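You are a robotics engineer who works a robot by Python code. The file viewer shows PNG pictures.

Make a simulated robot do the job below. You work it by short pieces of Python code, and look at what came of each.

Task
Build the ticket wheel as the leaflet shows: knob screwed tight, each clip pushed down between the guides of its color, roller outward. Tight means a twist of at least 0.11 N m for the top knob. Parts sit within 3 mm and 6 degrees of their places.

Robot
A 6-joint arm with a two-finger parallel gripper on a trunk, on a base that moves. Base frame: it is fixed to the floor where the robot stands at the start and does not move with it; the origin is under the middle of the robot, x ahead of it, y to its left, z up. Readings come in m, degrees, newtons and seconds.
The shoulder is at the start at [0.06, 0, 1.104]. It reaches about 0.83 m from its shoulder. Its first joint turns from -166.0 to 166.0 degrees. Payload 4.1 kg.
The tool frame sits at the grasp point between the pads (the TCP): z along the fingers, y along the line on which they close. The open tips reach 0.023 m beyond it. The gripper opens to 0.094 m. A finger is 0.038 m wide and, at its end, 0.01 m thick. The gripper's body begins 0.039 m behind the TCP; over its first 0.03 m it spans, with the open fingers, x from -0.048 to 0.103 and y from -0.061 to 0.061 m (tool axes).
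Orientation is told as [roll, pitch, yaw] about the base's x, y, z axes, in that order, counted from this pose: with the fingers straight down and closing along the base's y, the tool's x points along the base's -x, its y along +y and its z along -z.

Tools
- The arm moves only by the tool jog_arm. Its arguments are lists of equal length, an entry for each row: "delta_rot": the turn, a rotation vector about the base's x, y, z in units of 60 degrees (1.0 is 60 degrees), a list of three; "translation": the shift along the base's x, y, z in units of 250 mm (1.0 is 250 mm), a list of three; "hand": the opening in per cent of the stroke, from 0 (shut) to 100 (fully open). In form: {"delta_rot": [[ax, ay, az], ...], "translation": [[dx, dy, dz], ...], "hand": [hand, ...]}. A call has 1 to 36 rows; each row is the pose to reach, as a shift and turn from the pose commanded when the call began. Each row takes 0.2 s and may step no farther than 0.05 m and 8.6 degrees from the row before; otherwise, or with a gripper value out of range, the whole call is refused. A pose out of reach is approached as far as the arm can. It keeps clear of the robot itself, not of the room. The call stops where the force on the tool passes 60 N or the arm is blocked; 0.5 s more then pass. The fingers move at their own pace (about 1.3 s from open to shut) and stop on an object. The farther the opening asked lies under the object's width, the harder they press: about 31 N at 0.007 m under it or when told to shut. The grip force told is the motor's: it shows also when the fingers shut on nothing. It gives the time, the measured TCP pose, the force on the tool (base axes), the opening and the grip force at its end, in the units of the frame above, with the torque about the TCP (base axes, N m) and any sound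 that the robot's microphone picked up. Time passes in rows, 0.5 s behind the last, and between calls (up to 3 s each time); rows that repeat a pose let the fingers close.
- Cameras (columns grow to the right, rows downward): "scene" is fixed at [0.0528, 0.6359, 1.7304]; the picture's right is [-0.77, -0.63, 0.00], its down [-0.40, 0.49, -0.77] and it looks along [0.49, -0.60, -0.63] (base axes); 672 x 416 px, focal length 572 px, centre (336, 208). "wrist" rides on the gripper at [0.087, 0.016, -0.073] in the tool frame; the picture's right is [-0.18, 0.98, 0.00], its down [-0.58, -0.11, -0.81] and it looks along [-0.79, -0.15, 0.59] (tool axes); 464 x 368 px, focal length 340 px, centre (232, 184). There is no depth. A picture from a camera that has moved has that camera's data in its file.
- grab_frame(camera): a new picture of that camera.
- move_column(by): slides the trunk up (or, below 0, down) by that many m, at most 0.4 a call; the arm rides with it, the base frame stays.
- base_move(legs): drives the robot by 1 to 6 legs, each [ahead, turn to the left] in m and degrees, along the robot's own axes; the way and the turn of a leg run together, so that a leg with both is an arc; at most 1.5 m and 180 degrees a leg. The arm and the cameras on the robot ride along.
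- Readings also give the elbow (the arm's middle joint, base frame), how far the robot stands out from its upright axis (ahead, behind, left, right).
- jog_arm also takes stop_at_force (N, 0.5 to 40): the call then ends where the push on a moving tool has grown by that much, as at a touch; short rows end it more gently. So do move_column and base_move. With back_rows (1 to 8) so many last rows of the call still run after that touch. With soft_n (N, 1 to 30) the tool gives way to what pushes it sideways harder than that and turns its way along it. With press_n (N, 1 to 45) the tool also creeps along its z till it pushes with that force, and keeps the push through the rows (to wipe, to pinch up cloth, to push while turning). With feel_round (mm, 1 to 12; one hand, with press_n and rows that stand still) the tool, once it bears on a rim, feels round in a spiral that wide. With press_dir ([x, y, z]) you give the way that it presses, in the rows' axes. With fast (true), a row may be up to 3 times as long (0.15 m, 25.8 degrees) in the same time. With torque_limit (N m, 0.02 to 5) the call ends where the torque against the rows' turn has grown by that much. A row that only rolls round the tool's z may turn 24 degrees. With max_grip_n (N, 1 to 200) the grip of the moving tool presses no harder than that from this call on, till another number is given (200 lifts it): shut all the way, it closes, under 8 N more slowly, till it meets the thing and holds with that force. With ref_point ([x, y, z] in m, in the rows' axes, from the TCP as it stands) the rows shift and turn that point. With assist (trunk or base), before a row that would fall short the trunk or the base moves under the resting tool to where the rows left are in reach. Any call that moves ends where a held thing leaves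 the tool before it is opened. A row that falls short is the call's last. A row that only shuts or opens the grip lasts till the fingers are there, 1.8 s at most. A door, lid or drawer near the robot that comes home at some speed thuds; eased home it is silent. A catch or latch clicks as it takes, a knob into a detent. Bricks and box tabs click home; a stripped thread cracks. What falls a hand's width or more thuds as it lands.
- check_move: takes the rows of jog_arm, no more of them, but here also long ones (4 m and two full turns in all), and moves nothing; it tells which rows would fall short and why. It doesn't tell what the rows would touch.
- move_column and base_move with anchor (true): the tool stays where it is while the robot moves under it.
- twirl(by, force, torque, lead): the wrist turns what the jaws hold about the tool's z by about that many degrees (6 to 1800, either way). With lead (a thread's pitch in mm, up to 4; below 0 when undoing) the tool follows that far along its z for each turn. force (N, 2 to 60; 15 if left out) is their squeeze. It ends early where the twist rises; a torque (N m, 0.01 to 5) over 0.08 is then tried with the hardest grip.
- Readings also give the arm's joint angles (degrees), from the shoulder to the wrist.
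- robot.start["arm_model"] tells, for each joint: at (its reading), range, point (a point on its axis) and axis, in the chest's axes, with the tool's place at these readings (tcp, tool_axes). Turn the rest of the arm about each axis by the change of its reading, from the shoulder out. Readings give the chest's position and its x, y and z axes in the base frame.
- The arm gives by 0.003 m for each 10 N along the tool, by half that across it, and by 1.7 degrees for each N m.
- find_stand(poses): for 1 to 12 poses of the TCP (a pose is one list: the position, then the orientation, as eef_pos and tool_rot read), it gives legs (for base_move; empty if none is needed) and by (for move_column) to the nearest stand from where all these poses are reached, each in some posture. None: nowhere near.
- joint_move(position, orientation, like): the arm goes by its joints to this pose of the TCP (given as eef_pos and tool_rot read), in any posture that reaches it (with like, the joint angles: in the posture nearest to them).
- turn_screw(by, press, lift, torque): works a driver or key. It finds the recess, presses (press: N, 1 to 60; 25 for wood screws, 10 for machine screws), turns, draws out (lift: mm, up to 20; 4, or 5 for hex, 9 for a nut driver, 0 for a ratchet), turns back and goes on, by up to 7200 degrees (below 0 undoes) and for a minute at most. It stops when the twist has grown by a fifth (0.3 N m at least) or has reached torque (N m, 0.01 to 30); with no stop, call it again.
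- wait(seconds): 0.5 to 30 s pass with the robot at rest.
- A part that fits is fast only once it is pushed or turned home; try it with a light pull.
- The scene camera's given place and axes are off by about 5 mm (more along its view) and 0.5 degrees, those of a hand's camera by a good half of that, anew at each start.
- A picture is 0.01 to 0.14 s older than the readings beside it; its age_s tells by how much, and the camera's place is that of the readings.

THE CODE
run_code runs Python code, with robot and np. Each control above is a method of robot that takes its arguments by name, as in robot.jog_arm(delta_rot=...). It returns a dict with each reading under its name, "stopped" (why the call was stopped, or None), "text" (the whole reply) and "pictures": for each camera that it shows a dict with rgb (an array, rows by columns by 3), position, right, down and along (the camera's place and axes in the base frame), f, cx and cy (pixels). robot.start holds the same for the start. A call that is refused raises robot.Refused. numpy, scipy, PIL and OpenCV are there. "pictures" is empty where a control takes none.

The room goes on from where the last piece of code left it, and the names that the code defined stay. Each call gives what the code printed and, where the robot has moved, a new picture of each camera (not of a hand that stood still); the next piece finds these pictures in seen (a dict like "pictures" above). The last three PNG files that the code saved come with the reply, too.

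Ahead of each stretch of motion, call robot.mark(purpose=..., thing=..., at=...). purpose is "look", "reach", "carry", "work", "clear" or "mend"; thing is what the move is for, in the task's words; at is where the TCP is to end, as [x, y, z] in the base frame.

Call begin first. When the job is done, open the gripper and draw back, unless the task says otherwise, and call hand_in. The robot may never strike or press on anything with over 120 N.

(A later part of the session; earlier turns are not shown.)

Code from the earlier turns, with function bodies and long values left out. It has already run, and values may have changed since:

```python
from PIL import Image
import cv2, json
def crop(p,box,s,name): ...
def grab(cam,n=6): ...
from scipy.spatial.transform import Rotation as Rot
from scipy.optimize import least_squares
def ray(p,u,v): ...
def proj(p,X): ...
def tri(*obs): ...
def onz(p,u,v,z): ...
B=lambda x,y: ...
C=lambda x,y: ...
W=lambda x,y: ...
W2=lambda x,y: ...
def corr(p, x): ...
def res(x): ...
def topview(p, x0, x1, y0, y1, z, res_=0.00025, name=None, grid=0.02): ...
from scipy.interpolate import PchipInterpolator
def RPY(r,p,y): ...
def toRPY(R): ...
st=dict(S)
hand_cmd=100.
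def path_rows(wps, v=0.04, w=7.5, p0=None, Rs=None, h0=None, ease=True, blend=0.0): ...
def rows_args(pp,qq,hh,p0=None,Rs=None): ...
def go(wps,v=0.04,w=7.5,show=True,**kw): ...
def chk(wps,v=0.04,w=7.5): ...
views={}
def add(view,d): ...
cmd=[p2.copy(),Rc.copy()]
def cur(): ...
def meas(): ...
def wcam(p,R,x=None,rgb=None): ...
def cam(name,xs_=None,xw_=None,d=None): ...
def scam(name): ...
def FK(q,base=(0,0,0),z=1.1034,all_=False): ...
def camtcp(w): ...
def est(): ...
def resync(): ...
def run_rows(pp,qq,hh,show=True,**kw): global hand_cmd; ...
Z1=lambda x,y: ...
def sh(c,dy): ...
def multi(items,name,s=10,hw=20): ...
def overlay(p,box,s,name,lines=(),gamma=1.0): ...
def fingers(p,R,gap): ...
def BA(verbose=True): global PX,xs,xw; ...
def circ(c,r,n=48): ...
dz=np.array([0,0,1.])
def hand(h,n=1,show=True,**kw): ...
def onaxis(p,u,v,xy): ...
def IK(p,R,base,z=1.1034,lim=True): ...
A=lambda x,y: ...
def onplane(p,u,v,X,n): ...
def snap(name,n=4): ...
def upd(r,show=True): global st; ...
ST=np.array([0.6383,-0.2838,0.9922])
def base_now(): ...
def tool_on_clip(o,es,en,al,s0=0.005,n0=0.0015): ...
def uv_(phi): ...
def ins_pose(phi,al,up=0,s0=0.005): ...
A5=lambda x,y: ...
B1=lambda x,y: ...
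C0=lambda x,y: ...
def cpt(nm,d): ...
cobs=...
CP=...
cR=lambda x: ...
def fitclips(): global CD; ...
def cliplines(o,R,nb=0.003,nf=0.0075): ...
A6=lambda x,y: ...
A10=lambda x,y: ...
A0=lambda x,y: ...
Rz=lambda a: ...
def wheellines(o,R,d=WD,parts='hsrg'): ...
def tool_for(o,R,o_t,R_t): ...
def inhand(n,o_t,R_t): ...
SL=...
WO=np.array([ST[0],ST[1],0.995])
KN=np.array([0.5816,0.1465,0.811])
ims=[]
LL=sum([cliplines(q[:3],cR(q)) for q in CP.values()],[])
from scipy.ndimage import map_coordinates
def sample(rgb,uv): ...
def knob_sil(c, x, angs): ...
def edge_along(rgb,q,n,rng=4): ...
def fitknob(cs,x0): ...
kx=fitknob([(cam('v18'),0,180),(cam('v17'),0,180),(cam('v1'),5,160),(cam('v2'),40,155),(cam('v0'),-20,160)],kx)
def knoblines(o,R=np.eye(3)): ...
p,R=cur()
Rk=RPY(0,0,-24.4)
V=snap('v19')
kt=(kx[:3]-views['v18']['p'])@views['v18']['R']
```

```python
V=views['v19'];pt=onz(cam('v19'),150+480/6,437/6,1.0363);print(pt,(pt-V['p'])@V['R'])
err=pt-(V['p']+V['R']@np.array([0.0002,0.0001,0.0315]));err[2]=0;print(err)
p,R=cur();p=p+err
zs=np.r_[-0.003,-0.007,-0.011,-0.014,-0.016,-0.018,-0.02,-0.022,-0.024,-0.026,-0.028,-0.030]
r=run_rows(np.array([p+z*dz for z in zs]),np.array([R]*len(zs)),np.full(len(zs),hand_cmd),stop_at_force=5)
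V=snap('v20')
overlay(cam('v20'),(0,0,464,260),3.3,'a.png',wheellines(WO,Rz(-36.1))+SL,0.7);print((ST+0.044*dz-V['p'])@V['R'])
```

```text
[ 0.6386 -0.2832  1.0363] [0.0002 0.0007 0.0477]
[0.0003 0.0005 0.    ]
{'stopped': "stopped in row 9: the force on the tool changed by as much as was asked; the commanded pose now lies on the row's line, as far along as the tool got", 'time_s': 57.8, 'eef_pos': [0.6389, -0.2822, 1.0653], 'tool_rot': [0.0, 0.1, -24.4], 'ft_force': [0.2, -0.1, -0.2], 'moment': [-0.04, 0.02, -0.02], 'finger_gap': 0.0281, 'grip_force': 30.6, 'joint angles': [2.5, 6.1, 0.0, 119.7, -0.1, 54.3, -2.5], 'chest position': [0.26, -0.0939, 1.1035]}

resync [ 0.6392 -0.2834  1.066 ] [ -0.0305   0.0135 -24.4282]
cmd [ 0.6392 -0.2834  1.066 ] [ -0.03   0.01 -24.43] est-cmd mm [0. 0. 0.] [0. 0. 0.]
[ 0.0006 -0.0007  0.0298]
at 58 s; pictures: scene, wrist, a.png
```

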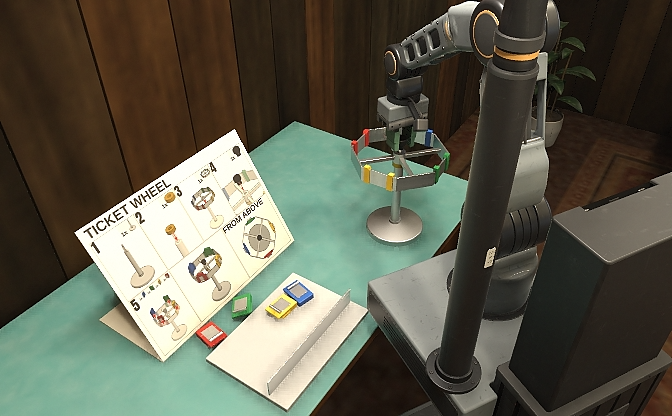

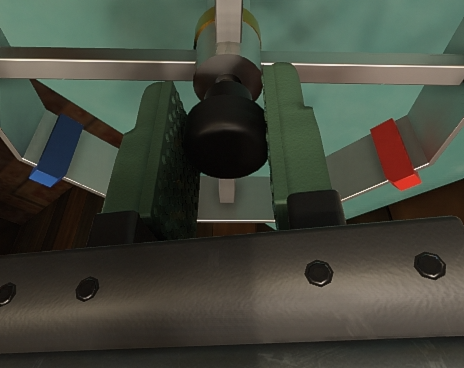

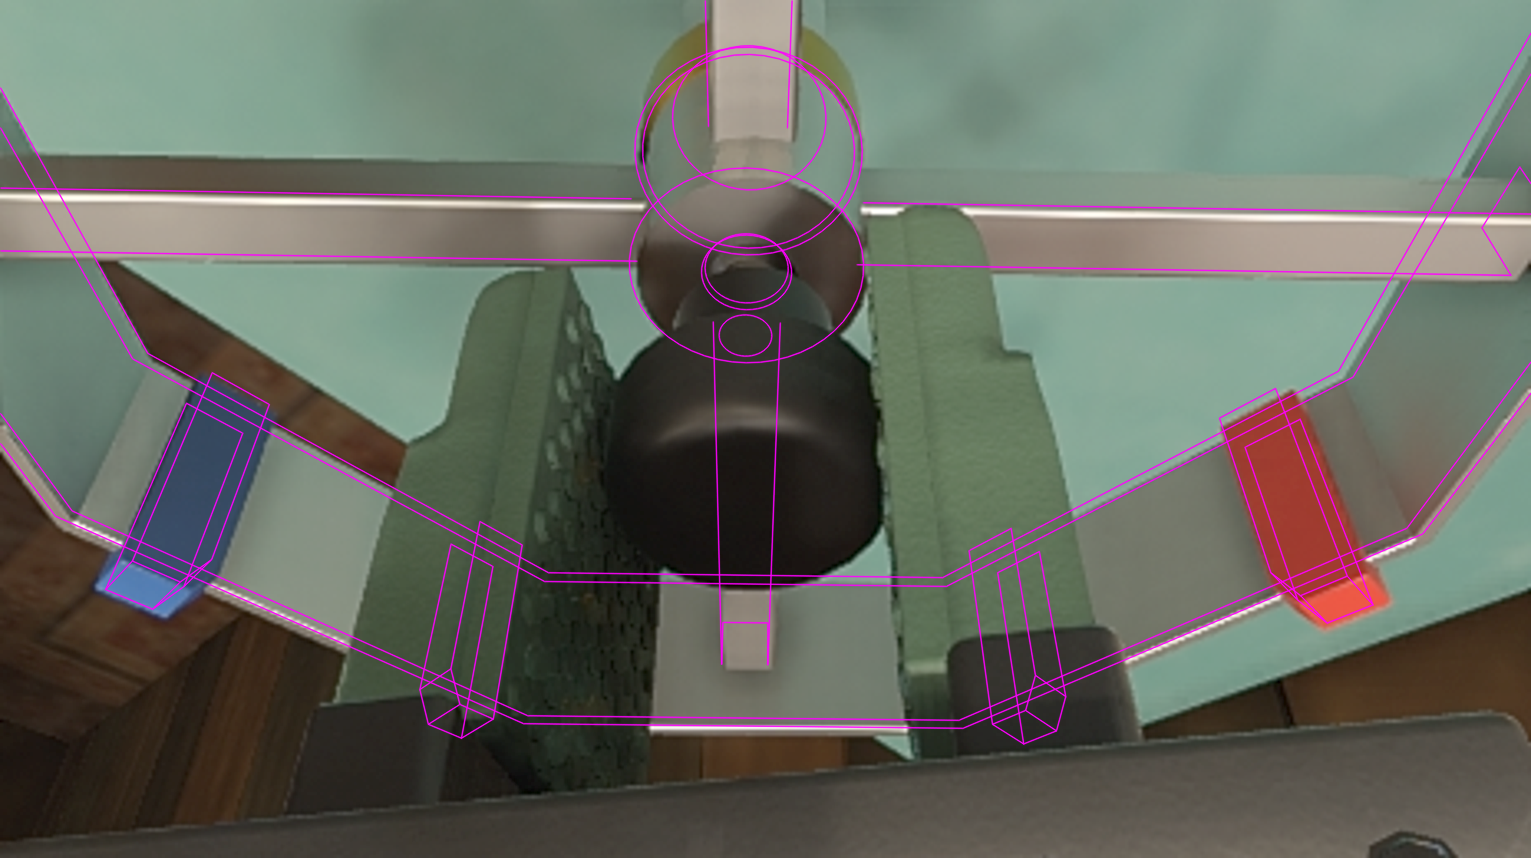

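```python
p,R=cur()
robot.mark(purpose='work',thing='knob',at=[0.639,-0.283,1.057])
an=np.r_[0,-8,-22,-40,-60,-80,-100,-120,-138,-152,-160]
r=run_rows(np.array([p]*len(an)),np.array([R@Rz(-a) for a in an]),np.full(len(an),hand_cmd),press_n=4,torque_limit=0.25)
V=snap('v21')
overlay(cam('v21'),(0,0,464,260),3.3,'a.png',wheellines(WO,Rz(-36.1))+SL,0.7);print((ST+0.044*dz-V['p'])@V['R'])
```

```text
{'stopped': None, 'time_s': 60.5, 'eef_pos': [0.6386, -0.2834, 1.0599], 'tool_rot': [-0.1, -0.1, 175.2], 'ft_force': [-2.6, -2.8, 2.8], 'moment': [0.1, 0.02, -0.02], 'finger_gap': 0.0281, 'grip_force': 30.6, 'joint angles': [2.6, 6.6, 0.0, 120.1, 0.1, 53.5, 157.7], 'chest position': [0.2595, -0.094, 1.1035]}

resync [ 0.6394 -0.2838  1.0597] [ -0.0992  -0.2376 175.1093]
cmd [ 0.6394 -0.2838  1.0597] [ -0.1   -0.24 175.11] est-cmd mm [0. 0. 0.] [0. 0. 0.]
[-0.001   0.0001  0.0235]
at 61 s; pictures: scene, wrist, a.png
```

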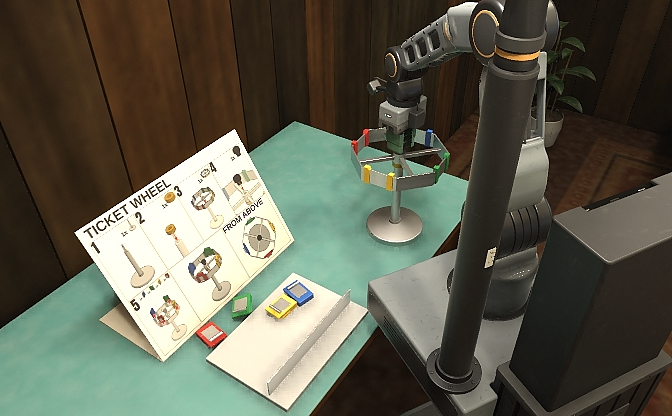

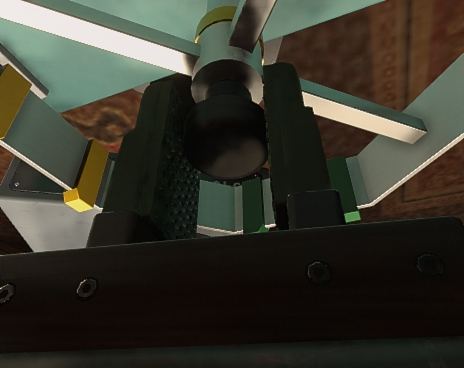

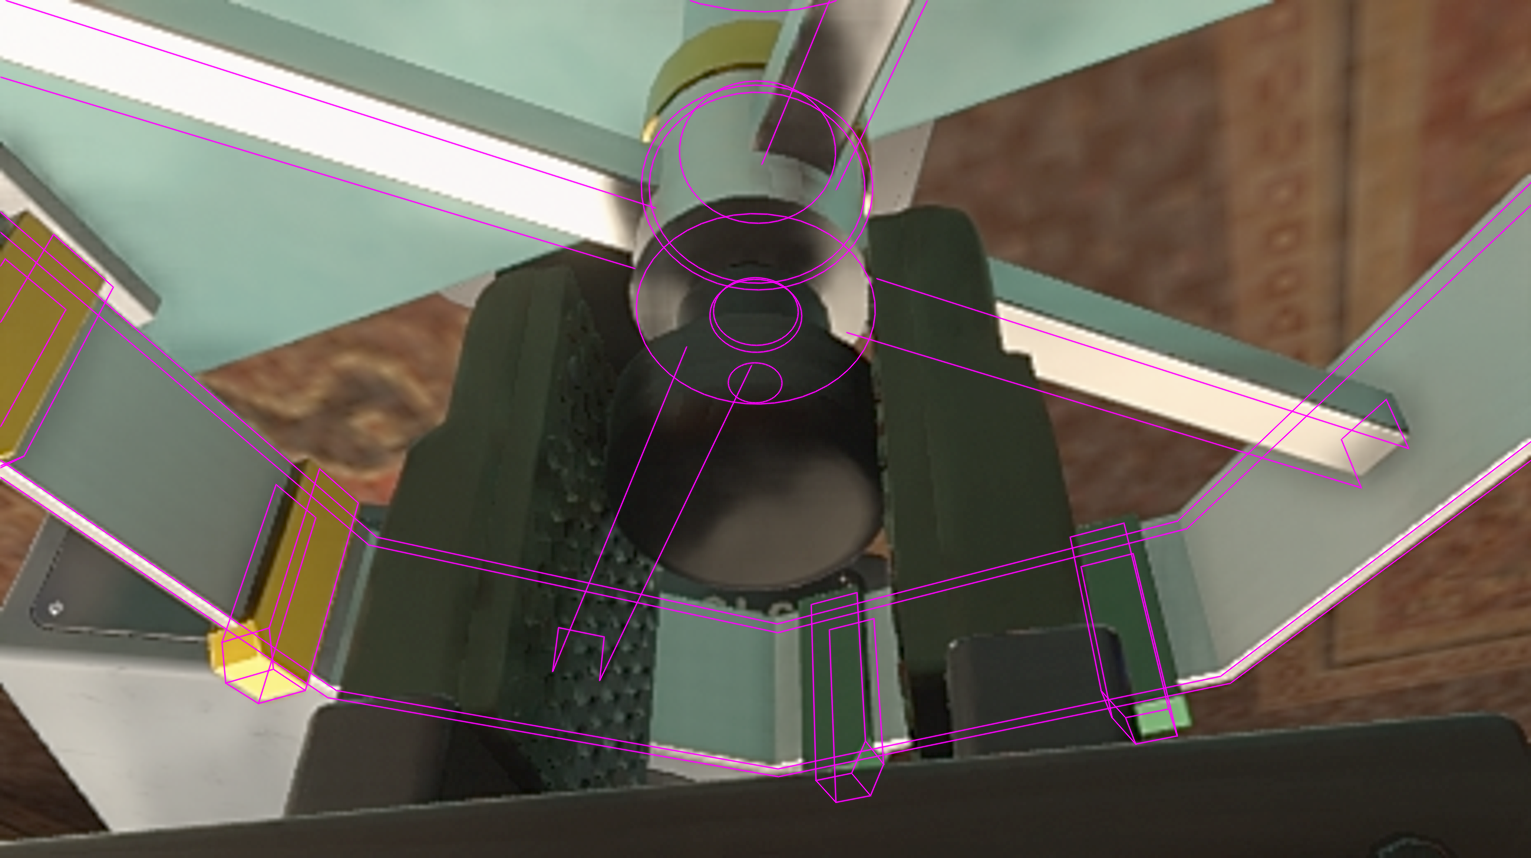

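```python
p,R=cur()
r=run_rows(np.array([p+[-0.0004,-0.0004,0]]),np.array([R]),np.array([hand_cmd]))
r=upd(robot.twirl(by=1440,force=15,torque=0.17,lead=1.25));print(r['text']);resync()
V=snap('v22')
overlay(cam('v22'),(0,0,464,260),3.3,'a.png',wheellines(WO,Rz(-36.1))+SL,0.7);print((ST+0.044*dz-V['p'])@V['R'])
```

```text
{'stopped': None, 'time_s': 60.9, 'eef_pos': [0.6386, -0.2834, 1.0598], 'tool_rot': [-0.1, 0.0, 175.2], 'ft_force': [0.9, -0.9, 5.4], 'moment': [0.04, 0.02, -0.02], 'finger_gap': 0.0281, 'grip_force': 31.2, 'joint angles': [2.7, 6.6, 0.0, 120.1, 0.1, 53.4, 157.6], 'chest position': [0.2595, -0.0938, 1.1036]}
cmd [ 0.639  -0.2842  1.0597] [ -0.1   -0.24 175.11] est-cmd mm [ 0.4  0.4 -0. ] [ 0.01 -0.07  0.01]
{'stopped': 'the twist at the wrist rose to the torque asked for', 'time_s': 123.1, 'eef_pos': [0.6383, -0.2846, 1.0542], 'tool_rot': [0.2, 0.0, 16.3], 'ft_force': [-1.5, -0.2, 0.3], 'mean force': [0.15, -0.11, 0.27], 'moment': [0.01, 0.03, -0.02], 'finger_gap': 0.0444, 'grip_force': 0.0, 'joint angles': [2.7, 7.1, 0.0, 120.4, 0.3, 52.6, -43.6], 'chest position': [0.2599, -0.0938, 1.1036], 'fingers rolled': 1292.0, 'strokes': 10}
time_s: 123.1
eef_pos: [0.6383, -0.2846, 1.0542]
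tool_rot: [0.2, 0.0, 16.3]
ft_force: [-1.5, -0.2, 0.3]
mean force: [0.15, -0.11, 0.27]
moment: [0.01, 0.03, -0.02]
finger_gap: 0.0444
grip_force: 0.0
joint angles: [2.7, 7.1, 0.0, 120.4, 0.3, 52.6, -43.6]
elbow: [0.3797, -0.1533, 1.4069]
trunk travel left (down, up): [-0.534, 0.056]
robot x, y, heading: [0.2573, -0.0947, -24.5]
stands out: [0.475, 0.263, 0.27, 0.268]
chest position: [0.2599, -0.0938, 1.1036]
chest axes: [[0.9108, -0.4128, 0.0], [0.4128, 0.9108, -0.0001], [0.0, 0.0001, 1.0]]
fingers rolled: 1292.0
strokes: 10
stopped: the twist at the wrist rose to the torque asked for
resync [ 0.639  -0.2857  1.0556] [ 0.2477 -0.115  16.2392]
[0.0002 0.0019 0.0194]
at 123 s; pictures: scene, wrist, a.png
```

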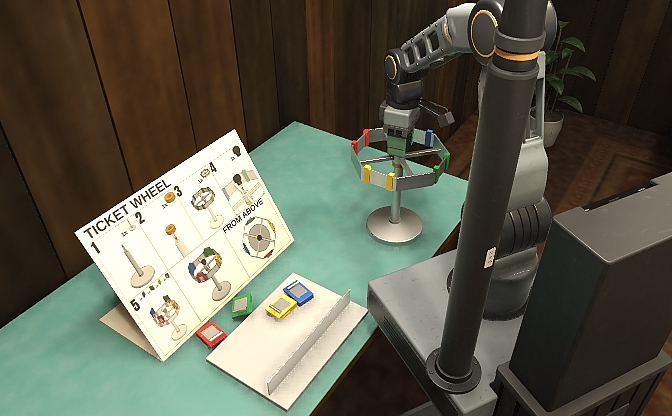

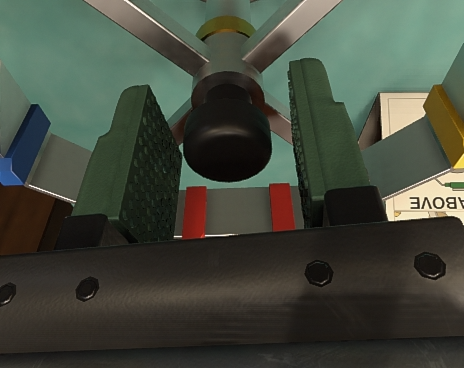

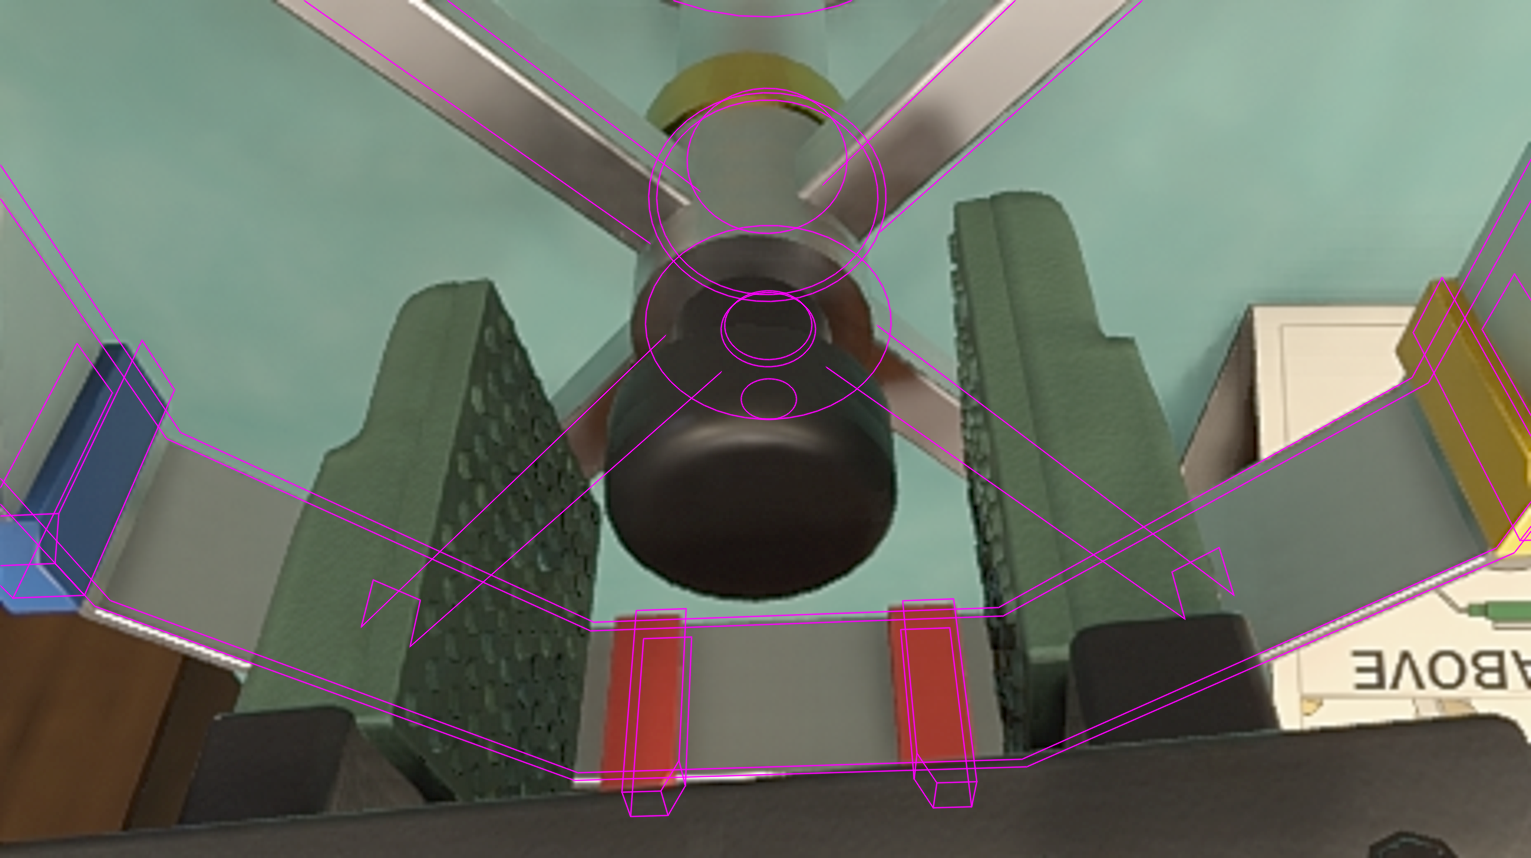

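```python
ST=np.array([0.6386,-0.2848,0.9922]);WO=np.array([ST[0],ST[1],0.995]);wyaw=-36.1
PH={'red':wyaw+45,'yellow':wyaw+135,'green':wyaw+225,'blue':wyaw-45}
def slot_frame(phi,up=0,out=0):
    en=uv_(phi);es=-dz;return WO+(0.054+up)*dz+(0.1-0.00525+out)*en,np.stack([es,np.cross(en,es),en],1)
def ins_pose(phi,al,up=0,s0=0.005,n0=0.0015):
    o,R=slot_frame(phi,up);return tool_on_clip(o,R[:,0],R[:,2],al,s0,n0)
def pick_pose(k,al,s0,n0=0.0015,flat=False):
    q=CP[k];R=Rz(np.degrees(q[5])) if flat else cR(q);return tool_on_clip(q[:3],R[:,0],R[:,2],al,s0,n0)
poses={'y pick':pick_pose('yellow',45,0.012),'y ins':ins_pose(PH['yellow'],45),'y pre':ins_pose(PH['yellow'],45,0.05),
'r pick':pick_pose('red',5,0.012),'r pick2':pick_pose('yellow',55,0.005),'r ins':ins_pose(PH['red'],55),'r pre':ins_pose(PH['red'],55,0.05),
'b pick':pick_pose('blue',40,0.003),'b ins':ins_pose(PH['blue'],40),'b pre':ins_pose(PH['blue'],40,0.05),
'g pick':pick_pose('green',20,0.003,flat=True),'g ins':ins_pose(PH['green'],20),'g pre':ins_pose(PH['green'],20,0.05),'g ins50':ins_pose(PH['green'],50)}
b0=base_now()
for b,zc in (((b0[0],b0[1],15),1.1036),((b0[0],b0[1],25),1.14),((b0[0],b0[1],35),1.155)):
    print(b,zc)
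    for k,(p,R) in poses.items(): print('  %8s'%k,*[q.round().astype(int) for q in IK(p,R,b,zc,lim=False)])
c=scam('v21');V=views['v21']
def boxl(p,R,x0,x1,y0,y1,z0,z1):
    P=lambda *a:[p+R@np.array(v) for v in a]
    return [P((x0,y0,z),(x1,y0,z),(x1,y1,z),(x0,y1,z),(x0,y0,z)) for z in(z0,z1)]+[P((x,y,z0),(x,y,z1)) for x in(x0,x1) for y in(y0,y1)]
GB=[(-0.029,0.029,-0.046,0.046,-0.09,-0.039),(-0.048,-0.029,-0.02,0.02,-0.09,-0.06),(0.074,0.103,0.003,0.031,-0.089,-0.06)]
ims=[]
for n in('v21','v22','v18'):
    V=views[n];c=scam(n);u,w_=proj(c,V['p']).astype(int)
    ims.append(np.vstack([overlay(c,(u-40,w_-65,u+50,w_+15),6,None,L_,0.7) for L_ in([],sum([boxl(V['p'],V['R'],*g) for g in GB],[]))]))
Image.fromarray(np.hstack(ims)).save('a.png')
```

```text
(0.2599, -0.0938, 15) 1.1036
    y pick [ 11  46   0 123  83  45  15] [  11   46    0  123  -97  -45 -165]
     y ins [  7   2   0 140 -59  56 132] [  7   2   0 140 121 -56 -48]
     y pre [  7  -5   0 137 -53  62 122] [  7  -5   0 137 127 -62 -58]
    r pick [-20  58   0  82   7  46  35] [ -20   58    0   82 -173  -46 -145]
   r pick2 [ 16  51   0 121  82  56  10] [  16   51    0  121  -98  -56 -170]
     r ins [ 32  45   0  68 -15  98 156] [ 32  45   0  68 165 -98 -24]
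     r pre [ 32  43   0  64 -15 105 154] [  32   43    0   64  165 -105  -26]
    b pick [ -18   41    0  143 -142   42    3] [ -18   41    0  143   38  -42 -177]
     b ins [  67   52    0   63   23  110 -152] [  67   52    0   63 -157 -110   28]
     b pre [  67   49    0   60   24  115 -150] [  67   49    0   60 -156 -115   30]
    g pick [-4 54  0 91 24 47 44] [  -4   54    0   91 -156  -47 -136]
     g ins [  97   13    0  147   82   72 -159] [ 97  13   0 147 -98 -72  21]
     g pre [  97    2    0  147   78   74 -147] [  97    2    0  147 -102  -74   33]
   g ins50 [  86   -5    0  144   57   49 -122] [  86   -5    0  144 -123  -49   58]
(0.2599, -0.0938, 25) 1.14
    y pick [ 22  53   0 119  84  45  11] [  22   53    0  119  -96  -45 -169]
     y ins [ 19   9   0 140 -65  51 139] [ 19   9   0 140 115 -51 -41]
     y pre [ 19   0   0 139 -58  56 128] [ 19   0   0 139 122 -56 -52]
    r pick [-9 63  0 80  7 43 34] [  -9   63    0   80 -173  -43 -146]
   r pick2 [ 28  58   0 117  83  56   7] [  28   58    0  117  -97  -56 -173]
     r ins [ 43  49   0  68 -15  95 156] [ 43  49   0  68 165 -95 -24]
     r pre [ 43  46   0  65 -15 101 154] [  43   46    0   65  165 -101  -26]
    b pick [  -6   49    0  139 -147   47    7] [  -6   49    0  139   33  -47 -173]
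     b ins [  77   57    0   60   23  108 -153] [  77   57    0   60 -157 -108   27]
     b pre [  77   53    0   58   24  113 -151] [  77   53    0   58 -156 -113   29]
    g pick [ 7 59  0 89 25 45 41] [   7   59    0   89 -155  -45 -139]
     g ins [ 107   22    0  145   85   71 -166] [107  22   0 145 -95 -71  14]
     g pre [ 107   11    0  145   81   72 -155] [107  11   0 145 -99 -72  25]
   g ins50 [  96    4    0  144   63   45 -131] [  96    4    0  144 -117  -45   49]
(0.2599, -0.0938, 35) 1.155
    y pick [ 34  56   0 117  83  45  10] [  34   56    0  117  -97  -45 -170]
     y ins [ 31  12   0 140 -68  49 142] [ 31  12   0 140 112 -49 -38]
     y pre [ 31   3   0 138 -61  54 130] [ 31   3   0 138 119 -54 -50]
    r pick [ 2 65  0 79  7 42 33] [   2   65    0   79 -173  -42 -147]
   r pick2 [ 39  61   0 114  81  56   7] [  39   61    0  114  -99  -56 -173]
     r ins [ 54  52   0  65 -16  94 155] [ 54  52   0  65 164 -94 -25]
     r pre [ 54  49   0  63 -16 100 154] [  54   49    0   63  164 -100  -26]
    b pick [   7   52    0  138 -150   49    8] [   7   52    0  138   30  -49 -172]
     b ins [  88   61    0   55   23  109 -153] [  88   61    0   55 -157 -109   27]
     b pre [  88   57    0   54   23  113 -151] [  88   57    0   54 -157 -113   29]
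    g pick [18 62  0 87 25 45 40] [  18   62    0   87 -155  -45 -140]
     g ins [ 116   27    0  142   86   70 -168] [116  27   0 142 -94 -70  12]
     g pre [ 116   16    0  143   83   71 -158] [116  16   0 143 -97 -71  22]
   g ins50 [ 105    8    0  142   66   44 -135] [ 105    8    0  142 -114  -44   45]
at 123 s; pictures: a.png
```

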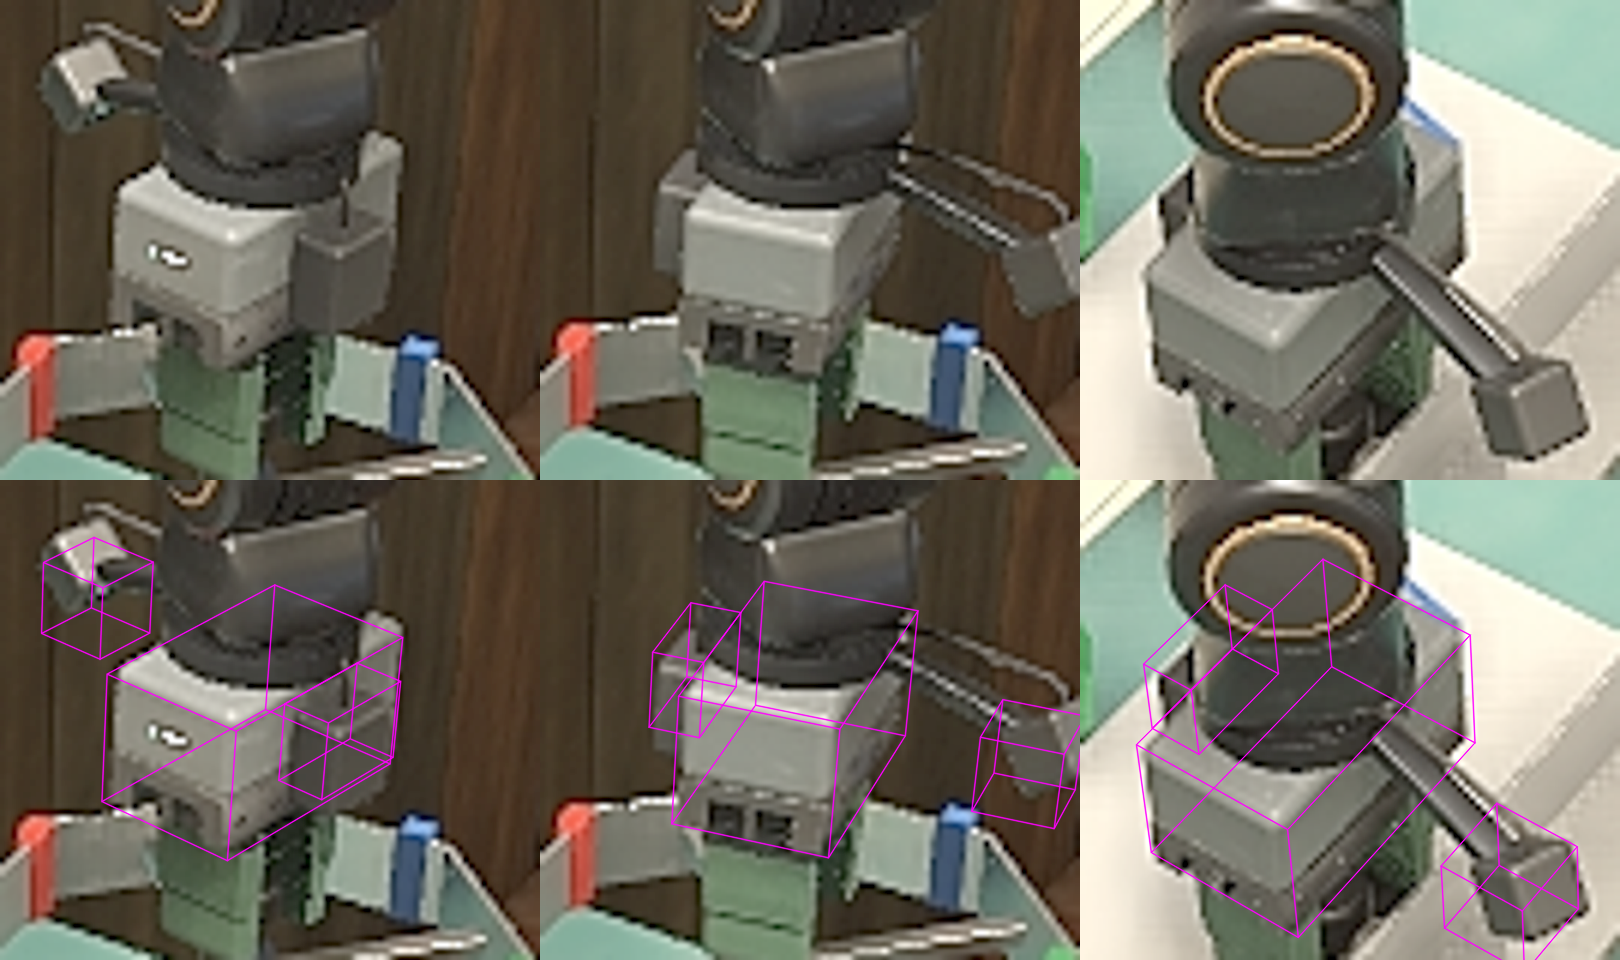

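```python
hand_cmd=47.
robot.mark(purpose='clear',thing='knob',at=[0.639,-0.285,1.098])
r=upd(robot.move_column(by=0.043));resync()
V=snap('v23');overlay(cam('v23'),(130,0,330,150),7,'a.png',[],0.6)
assert r['stopped'] is None and r['eef_pos'][2]>1.09
robot.mark(purpose='reach',thing='yellow clip',at=poses['y pick'][0].round(3).tolist())
r=upd(robot.base_move(legs=[[0,50]]));resync();print(base_now(),st['robot x, y, heading'])
V=snap('v24');crop(V['s'],(335,105,465,250),7,'b.png')
```

```text
{'stopped': None, 'time_s': 124.3, 'eef_pos': [0.6394, -0.284, 1.0976], 'tool_rot': [0.2, 0.0, 16.3], 'ft_force': [0.5, 0.2, 0.8], 'moment': [0.0, -0.01, 0.02], 'finger_gap': 0.0444, 'grip_force': 0.1, 'joint angles': [2.7, 7.1, 0.0, 120.5, 0.3, 52.6, -43.6], 'chest position': [0.2597, -0.0943, 1.1462]}
resync [ 0.6392 -0.2843  1.098 ] [ 0.2991 -0.1278 16.3254]
{'stopped': None, 'time_s': 127.0, 'eef_pos': [0.6473, 0.0764, 1.098], 'tool_rot': [0.2, 0.0, 66.7], 'ft_force': [0.3, 0.7, -0.6], 'moment': [0.01, 0.0, 0.01], 'finger_gap': 0.0444, 'grip_force': 0.0, 'joint angles': [2.7, 7.1, 0.0, 120.4, 0.2, 52.7, -43.6], 'chest position': [0.2598, -0.0944, 1.1462]}
resync [0.6481 0.0756 1.0979] [ 0.2227 -0.0997 66.668 ]
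(0.2598, -0.0944, np.float64(26.02180947243829)) [0.2637, -0.0917, 25.8]
at 127 s; pictures: scene, wrist, a.png, b.png
```

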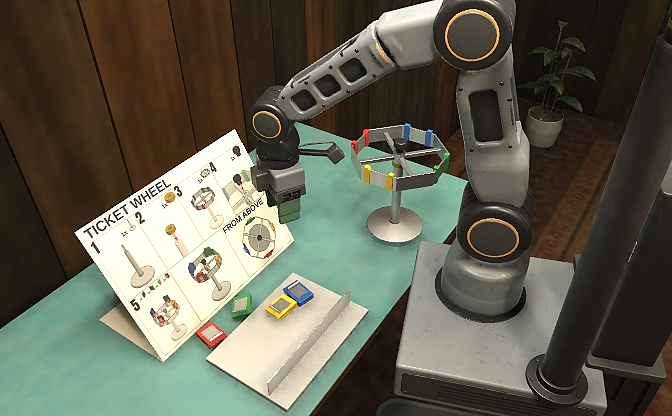

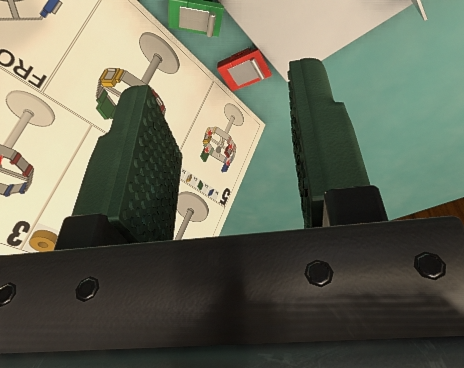

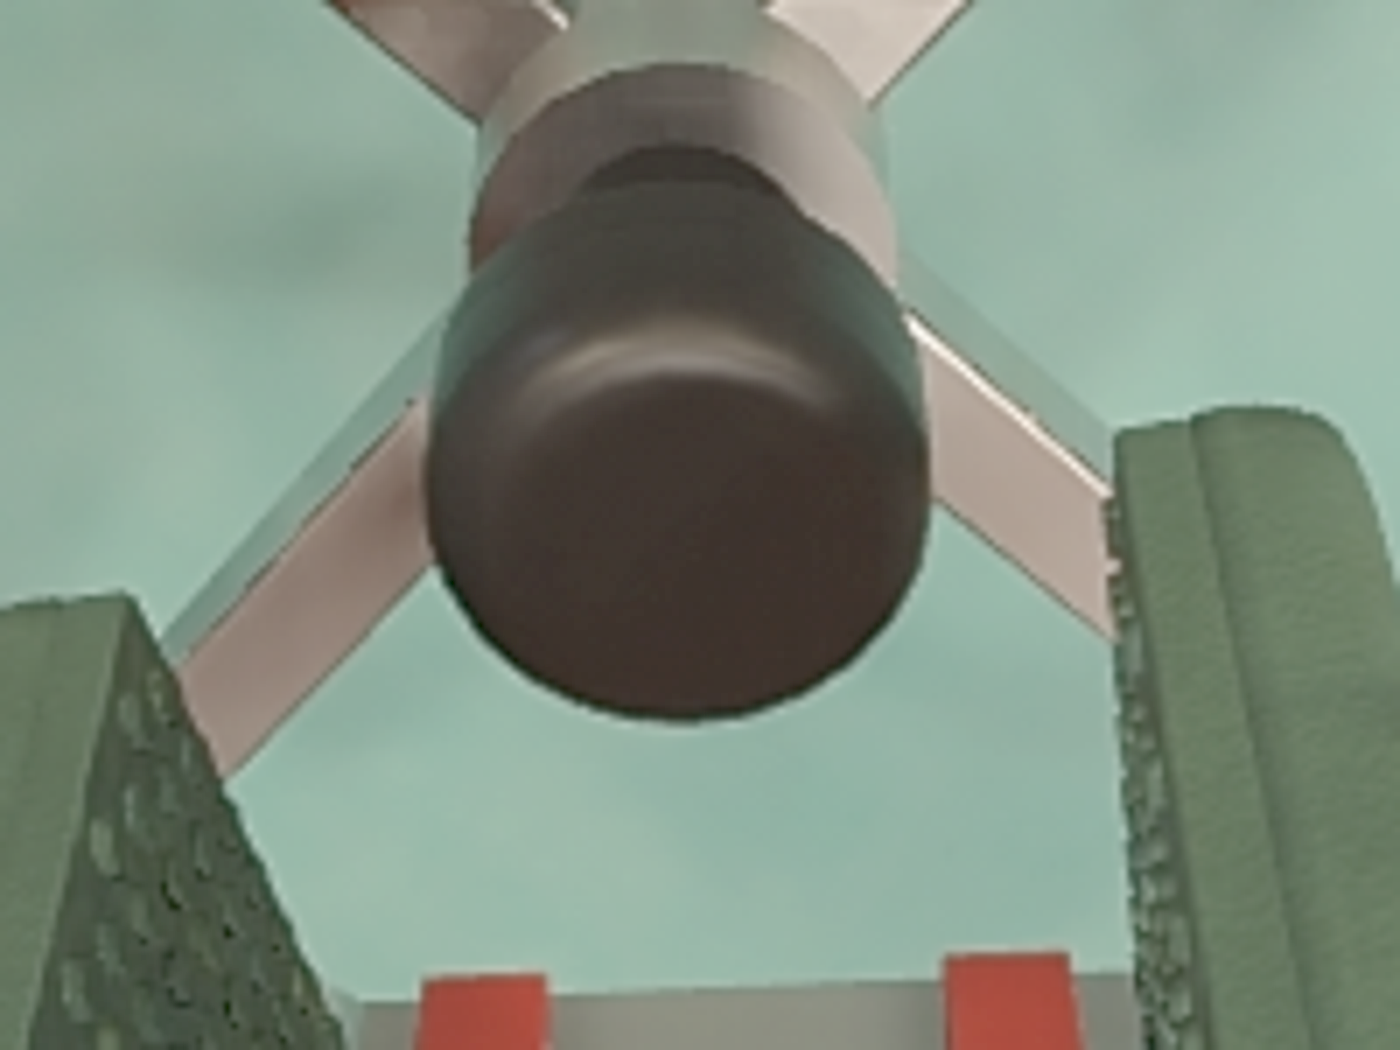

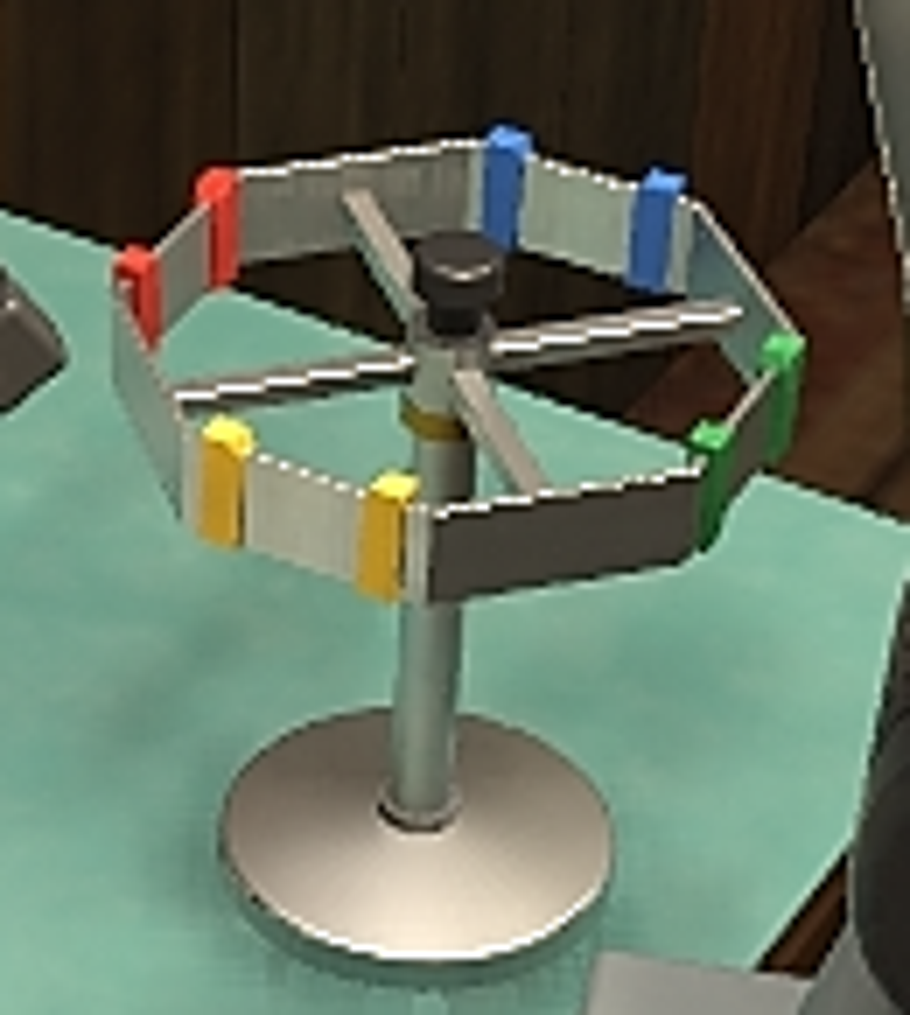

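```python
ST=np.array([0.6385,-0.2838,0.9922]);WO=np.array([ST[0],ST[1],0.995])
BASE=base_now();ZC=1.1462
def boxpts(x0,x1,y0,y1,z0,z1,d=0.006):
    g=[np.linspace(a,b,max(2,int((b-a)/d)+2)) for a,b in((x0,x1),(y0,y1),(z0,z1))]
    P=np.stack(np.meshgrid(*g,indexing='ij'),-1);m=np.ones(P.shape[:3],bool);m[1:-1,1:-1,1:-1]=False;return P[m]
GB=[(-0.027,0.027,-0.047,0.047,-0.092,-0.039),(-0.048,-0.026,-0.019,0.019,-0.088,-0.042),(0.078,0.114,0.002,0.034,-0.1,-0.062)]
BODY=np.vstack([boxpts(*g) for g in GB])
def sdbox(P,c,h,R=np.eye(3)):
    q=np.abs((P-c)@R)-h;return np.linalg.norm(np.maximum(q,0),axis=-1)+np.minimum(q.max(-1),0)
RT=Rz(6.0);TC=np.array([0.7183,-0.0043,0.812])
Rl=RT@Rot.from_euler('y',31.5,degrees=True).as_matrix();lc=np.array([0.7935,-0.0905,0.802])
placed=set();lying={'red','green','blue','yellow'}
def env(P,skip=()):
    d={'table':sdbox(P,TC+RT@[0.09,0,-0.03],[0.33,0.6,0.0185],RT),'tray':sdbox(P,TC+RT@[-0.099,0.14,-0.006],[0.099,0.14,0.006],RT),
    'rail':sdbox(P,np.array([0.5655,-0.0157,0.832])+RT@[0,0.135,0],[0.0017,0.135,0.02],RT),'leaf':sdbox(P,lc+Rl@[0,0.212,0.152],[0.001,0.213,0.152],Rl),
    'plat':sdbox(P,np.array([BASE[0],BASE[1],ZC-0.204])+Rz(BASE[2])@[0.02,0.045,0],[0.155,0.157,0.044],Rz(BASE[2]))}
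    rr=np.linalg.norm(P[:,:2]-ST[:2],axis=1);cyl=lambda r,z0,z1:np.hypot(np.maximum(rr-r,0),np.maximum(np.maximum(z0-P[:,2],P[:,2]-z1),0))
    d['wheel']=np.minimum.reduce([cyl(0.111,0.995,1.035),cyl(0.015,0.8,1.054),cyl(0.071,0.8,0.82)])
    for k in placed: o,R=slot_frame(PH[k]);d['c'+k]=sdbox(P,o+R@[0.028,0,0.01],[0.028,0.02,0.01],R)
    for k in lying: q=CP[k];R=cR(q);d['l'+k]=np.minimum(sdbox(P,q[:3]+R@[0.028,0,0.0065],[0.028,0.02,0.0065],R),sdbox(P,q[:3]+R@[0.045,0,0.016],[0.004,0.014,0.004],R))
    return {k:v for k,v in d.items() if k not in skip}
def ikb(p,R,like):
    s=IK(p,R,BASE,ZC,lim=False)
    return min(s,key=lambda q:np.abs(q-like).sum()) if s else None
held=None
def clearance(pp,qq,hh,skip=(),q0=None):
    q=np.array(st['joint angles']) if q0 is None else q0;out={};Q=[q]
    for i,(p,R,h) in enumerate(zip(pp,qq,hh)):
        q=ikb(p,R,q);Q.append(q);g=0.02 if held else h*0.00047
        T=[BODY]+[boxpts(-0.019,0.019,a,b,z0,z1,0.003) for t,z0,z1 in((0.01,0,0.023),(0.014,-0.039,0.006)) for a,b in((g,g+t),(-g-t,-g))]
        if held: T.append(boxpts(0,0.056,-0.02,0.02,0,0.014)@held[1].T+held[0])
        P=np.vstack(T)@R.T+p;rad=np.zeros(len(P));J=FK(q,BASE,ZC,True)[2];t=np.linspace(0,1,10)[:,None]
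        A_=np.vstack([J[5]+t*0.06*R[:,2],J[3]+t*(J[5]-J[3]),J[1]+(0.4+0.6*t)*(J[3]-J[1])]);P=np.vstack([P,A_]);rad=np.r_[rad,np.linspace(0.062,0.045,10),np.linspace(0.08,0.055,10),np.full(10,0.08)]
        for k,v in env(P,skip).items():
            m=(v-rad).min()
            if k not in out or m<out[k][0]: out[k]=(m,i)
    Q=np.array(Q)
    print(len(pp),'rows; clear mm',{k:(round(m*1000),i) for k,(m,i) in out.items() if m<0.06});print(' q min',Q.min(0).round(),'max',Q.max(0).round(),'step',np.abs(np.diff(Q,axis=0)).max(0).round(),'end',Q[-1].round())
    return out
def jpath(wps,v=0.04,w=7.6,q0=None):
    # smooth joint-space path through TCP poses, on the wrist branch with joint 6 > 0
    def plus(p,R): return [q for q in IK(p,R,BASE,ZC,lim=False) if q[5]>0][0]
    Q=[plus(*cur())];H=[hand_cmd]
    for w_ in wps:
        if len(w_)==2: Q.append(np.array(w_[0],float))
        else: Q.append(plus(w_[0],w_[1]))
        H.append(H[-1] if w_[-1] is None else w_[-1])
    def cost(qs):
        F=[FK(q,BASE,ZC) for q in qs];P=np.array([f[0] for f in F]);Rr=Rot.from_matrix([f[1] for f in F])
        return np.maximum.reduce([np.linalg.norm(np.diff(P,axis=0),axis=1)/v,np.degrees((Rr[1:]*Rr[:-1].inv()).magnitude())/w,np.abs(np.diff(qs,axis=0)).max(1)/14])
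    Q=np.array(Q);T=np.r_[0,np.cumsum([max(cost(np.linspace(a,b,12)).sum(),0.3)+1 for a,b in zip(Q[:-1],Q[1:])])]
    f=PchipInterpolator(T,Q);t=np.linspace(0,T[-1],200);c=np.r_[0,np.cumsum(cost(f(t)))];n=int(np.ceil(c[-1]))+1
    wts=np.ones(n);wts[[0,-1]]=0.5;tt=np.interp(np.cumsum(wts)/wts.sum()*c[-1],c,t);F=[FK(q,BASE,ZC) for q in f(tt)]
    pp=np.array([x[0] for x in F]);qq=Rot.from_matrix([x[1] for x in F]).as_matrix()
    if len(wps[-1])==3: pp[-1],qq[-1]=wps[-1][:2]
    return pp,qq,np.interp(tt,T,H)
def check(rows,skip=()):
    clearance(*rows,skip=skip);k=int(np.ceil(len(rows[0])/36));idx=np.arange(len(rows[0])-1,-1,-k)[::-1]
    print(robot.check_move(**rows_args(*[a[idx] for a in rows]))['text'])
gp,gR=pick_pose('yellow',45,0.0135,0.002)
rows=jpath([(gp+[0,-0.004,0.03],gR,60)]);check(rows)
clearance([gp],[gR],[57],q0=np.array([22,53,0,119,84,45,11.]));
```

```text
22 rows; clear mm {'table': (44, 21), 'tray': (32, 21), 'wheel': (57, 21), 'lblue': (21, 21), 'lgreen': (53, 21), 'lyellow': (21, 21)}
 q min [  3.   7.   0. 120.   0.  46. -44.] max [ 24.  49.   0. 121.  81.  53.  14.] step [1. 2. 0. 0. 4. 0. 3.] end [ 24.  49.   0. 121.  81.  46.  14.]
every row is in reach
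1 rows; clear mm {'table': (14, 0), 'tray': (2, 0), 'rail': (55, 0), 'lblue': (2, 0), 'lgreen': (34, 0), 'lyellow': (7, 0)}
 q min [ 22.  53.   0. 118.  84.  45.  10.] max [ 23.  54.   0. 119.  85.  45.  11.] step [1. 1. 0. 1. 1. 0. 1.] end [ 23.  54.   0. 118.  85.  45.  10.]
at 127 s; pictures: scene, wrist
```

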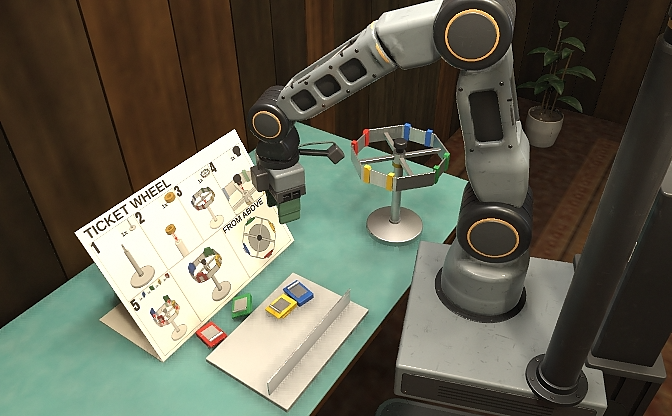

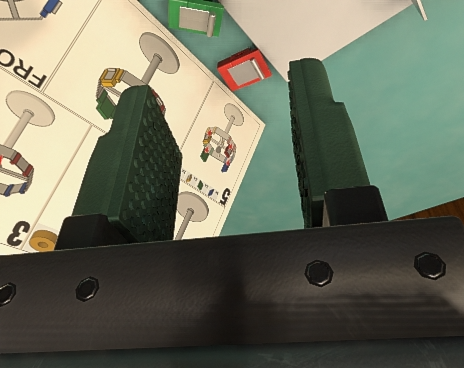

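```python
r=run_rows(*rows);V=snap('v25')
LL=sum([cliplines(q[:3],cR(q)) for q in CP.values()],[])
overlay(cam('v25'),(0,0,464,260),3.3,'a.png',LL,0.8);crop(V['w'],(120,0,340,240),5,'b.png');overlay(cam('v24'),(150,0,300,130),8,'c.png',LL);
```

```text
{'stopped': None, 'time_s': 131.8, 'eef_pos': [0.6627, 0.0703, 0.8733], 'tool_rot': [0.3, 45.1, -88.8], 'ft_force': [0.2, -0.7, 0.6], 'moment': [-0.01, -0.04, 0.01], 'finger_gap': 0.0565, 'grip_force': 0.0, 'joint angles': [23.9, 48.7, 0.0, 121.5, 81.8, 45.7, 13.4], 'chest position': [0.2597, -0.0943, 1.1462]}
cmd [0.6641 0.0699 0.8738] [  0.01  45.   -89.04] est-cmd mm [-0.6  1.6  0.6] [-0.01 -0.15 -0.04]
at 132 s; pictures: scene, wrist, a.png, b.png, c.png
```

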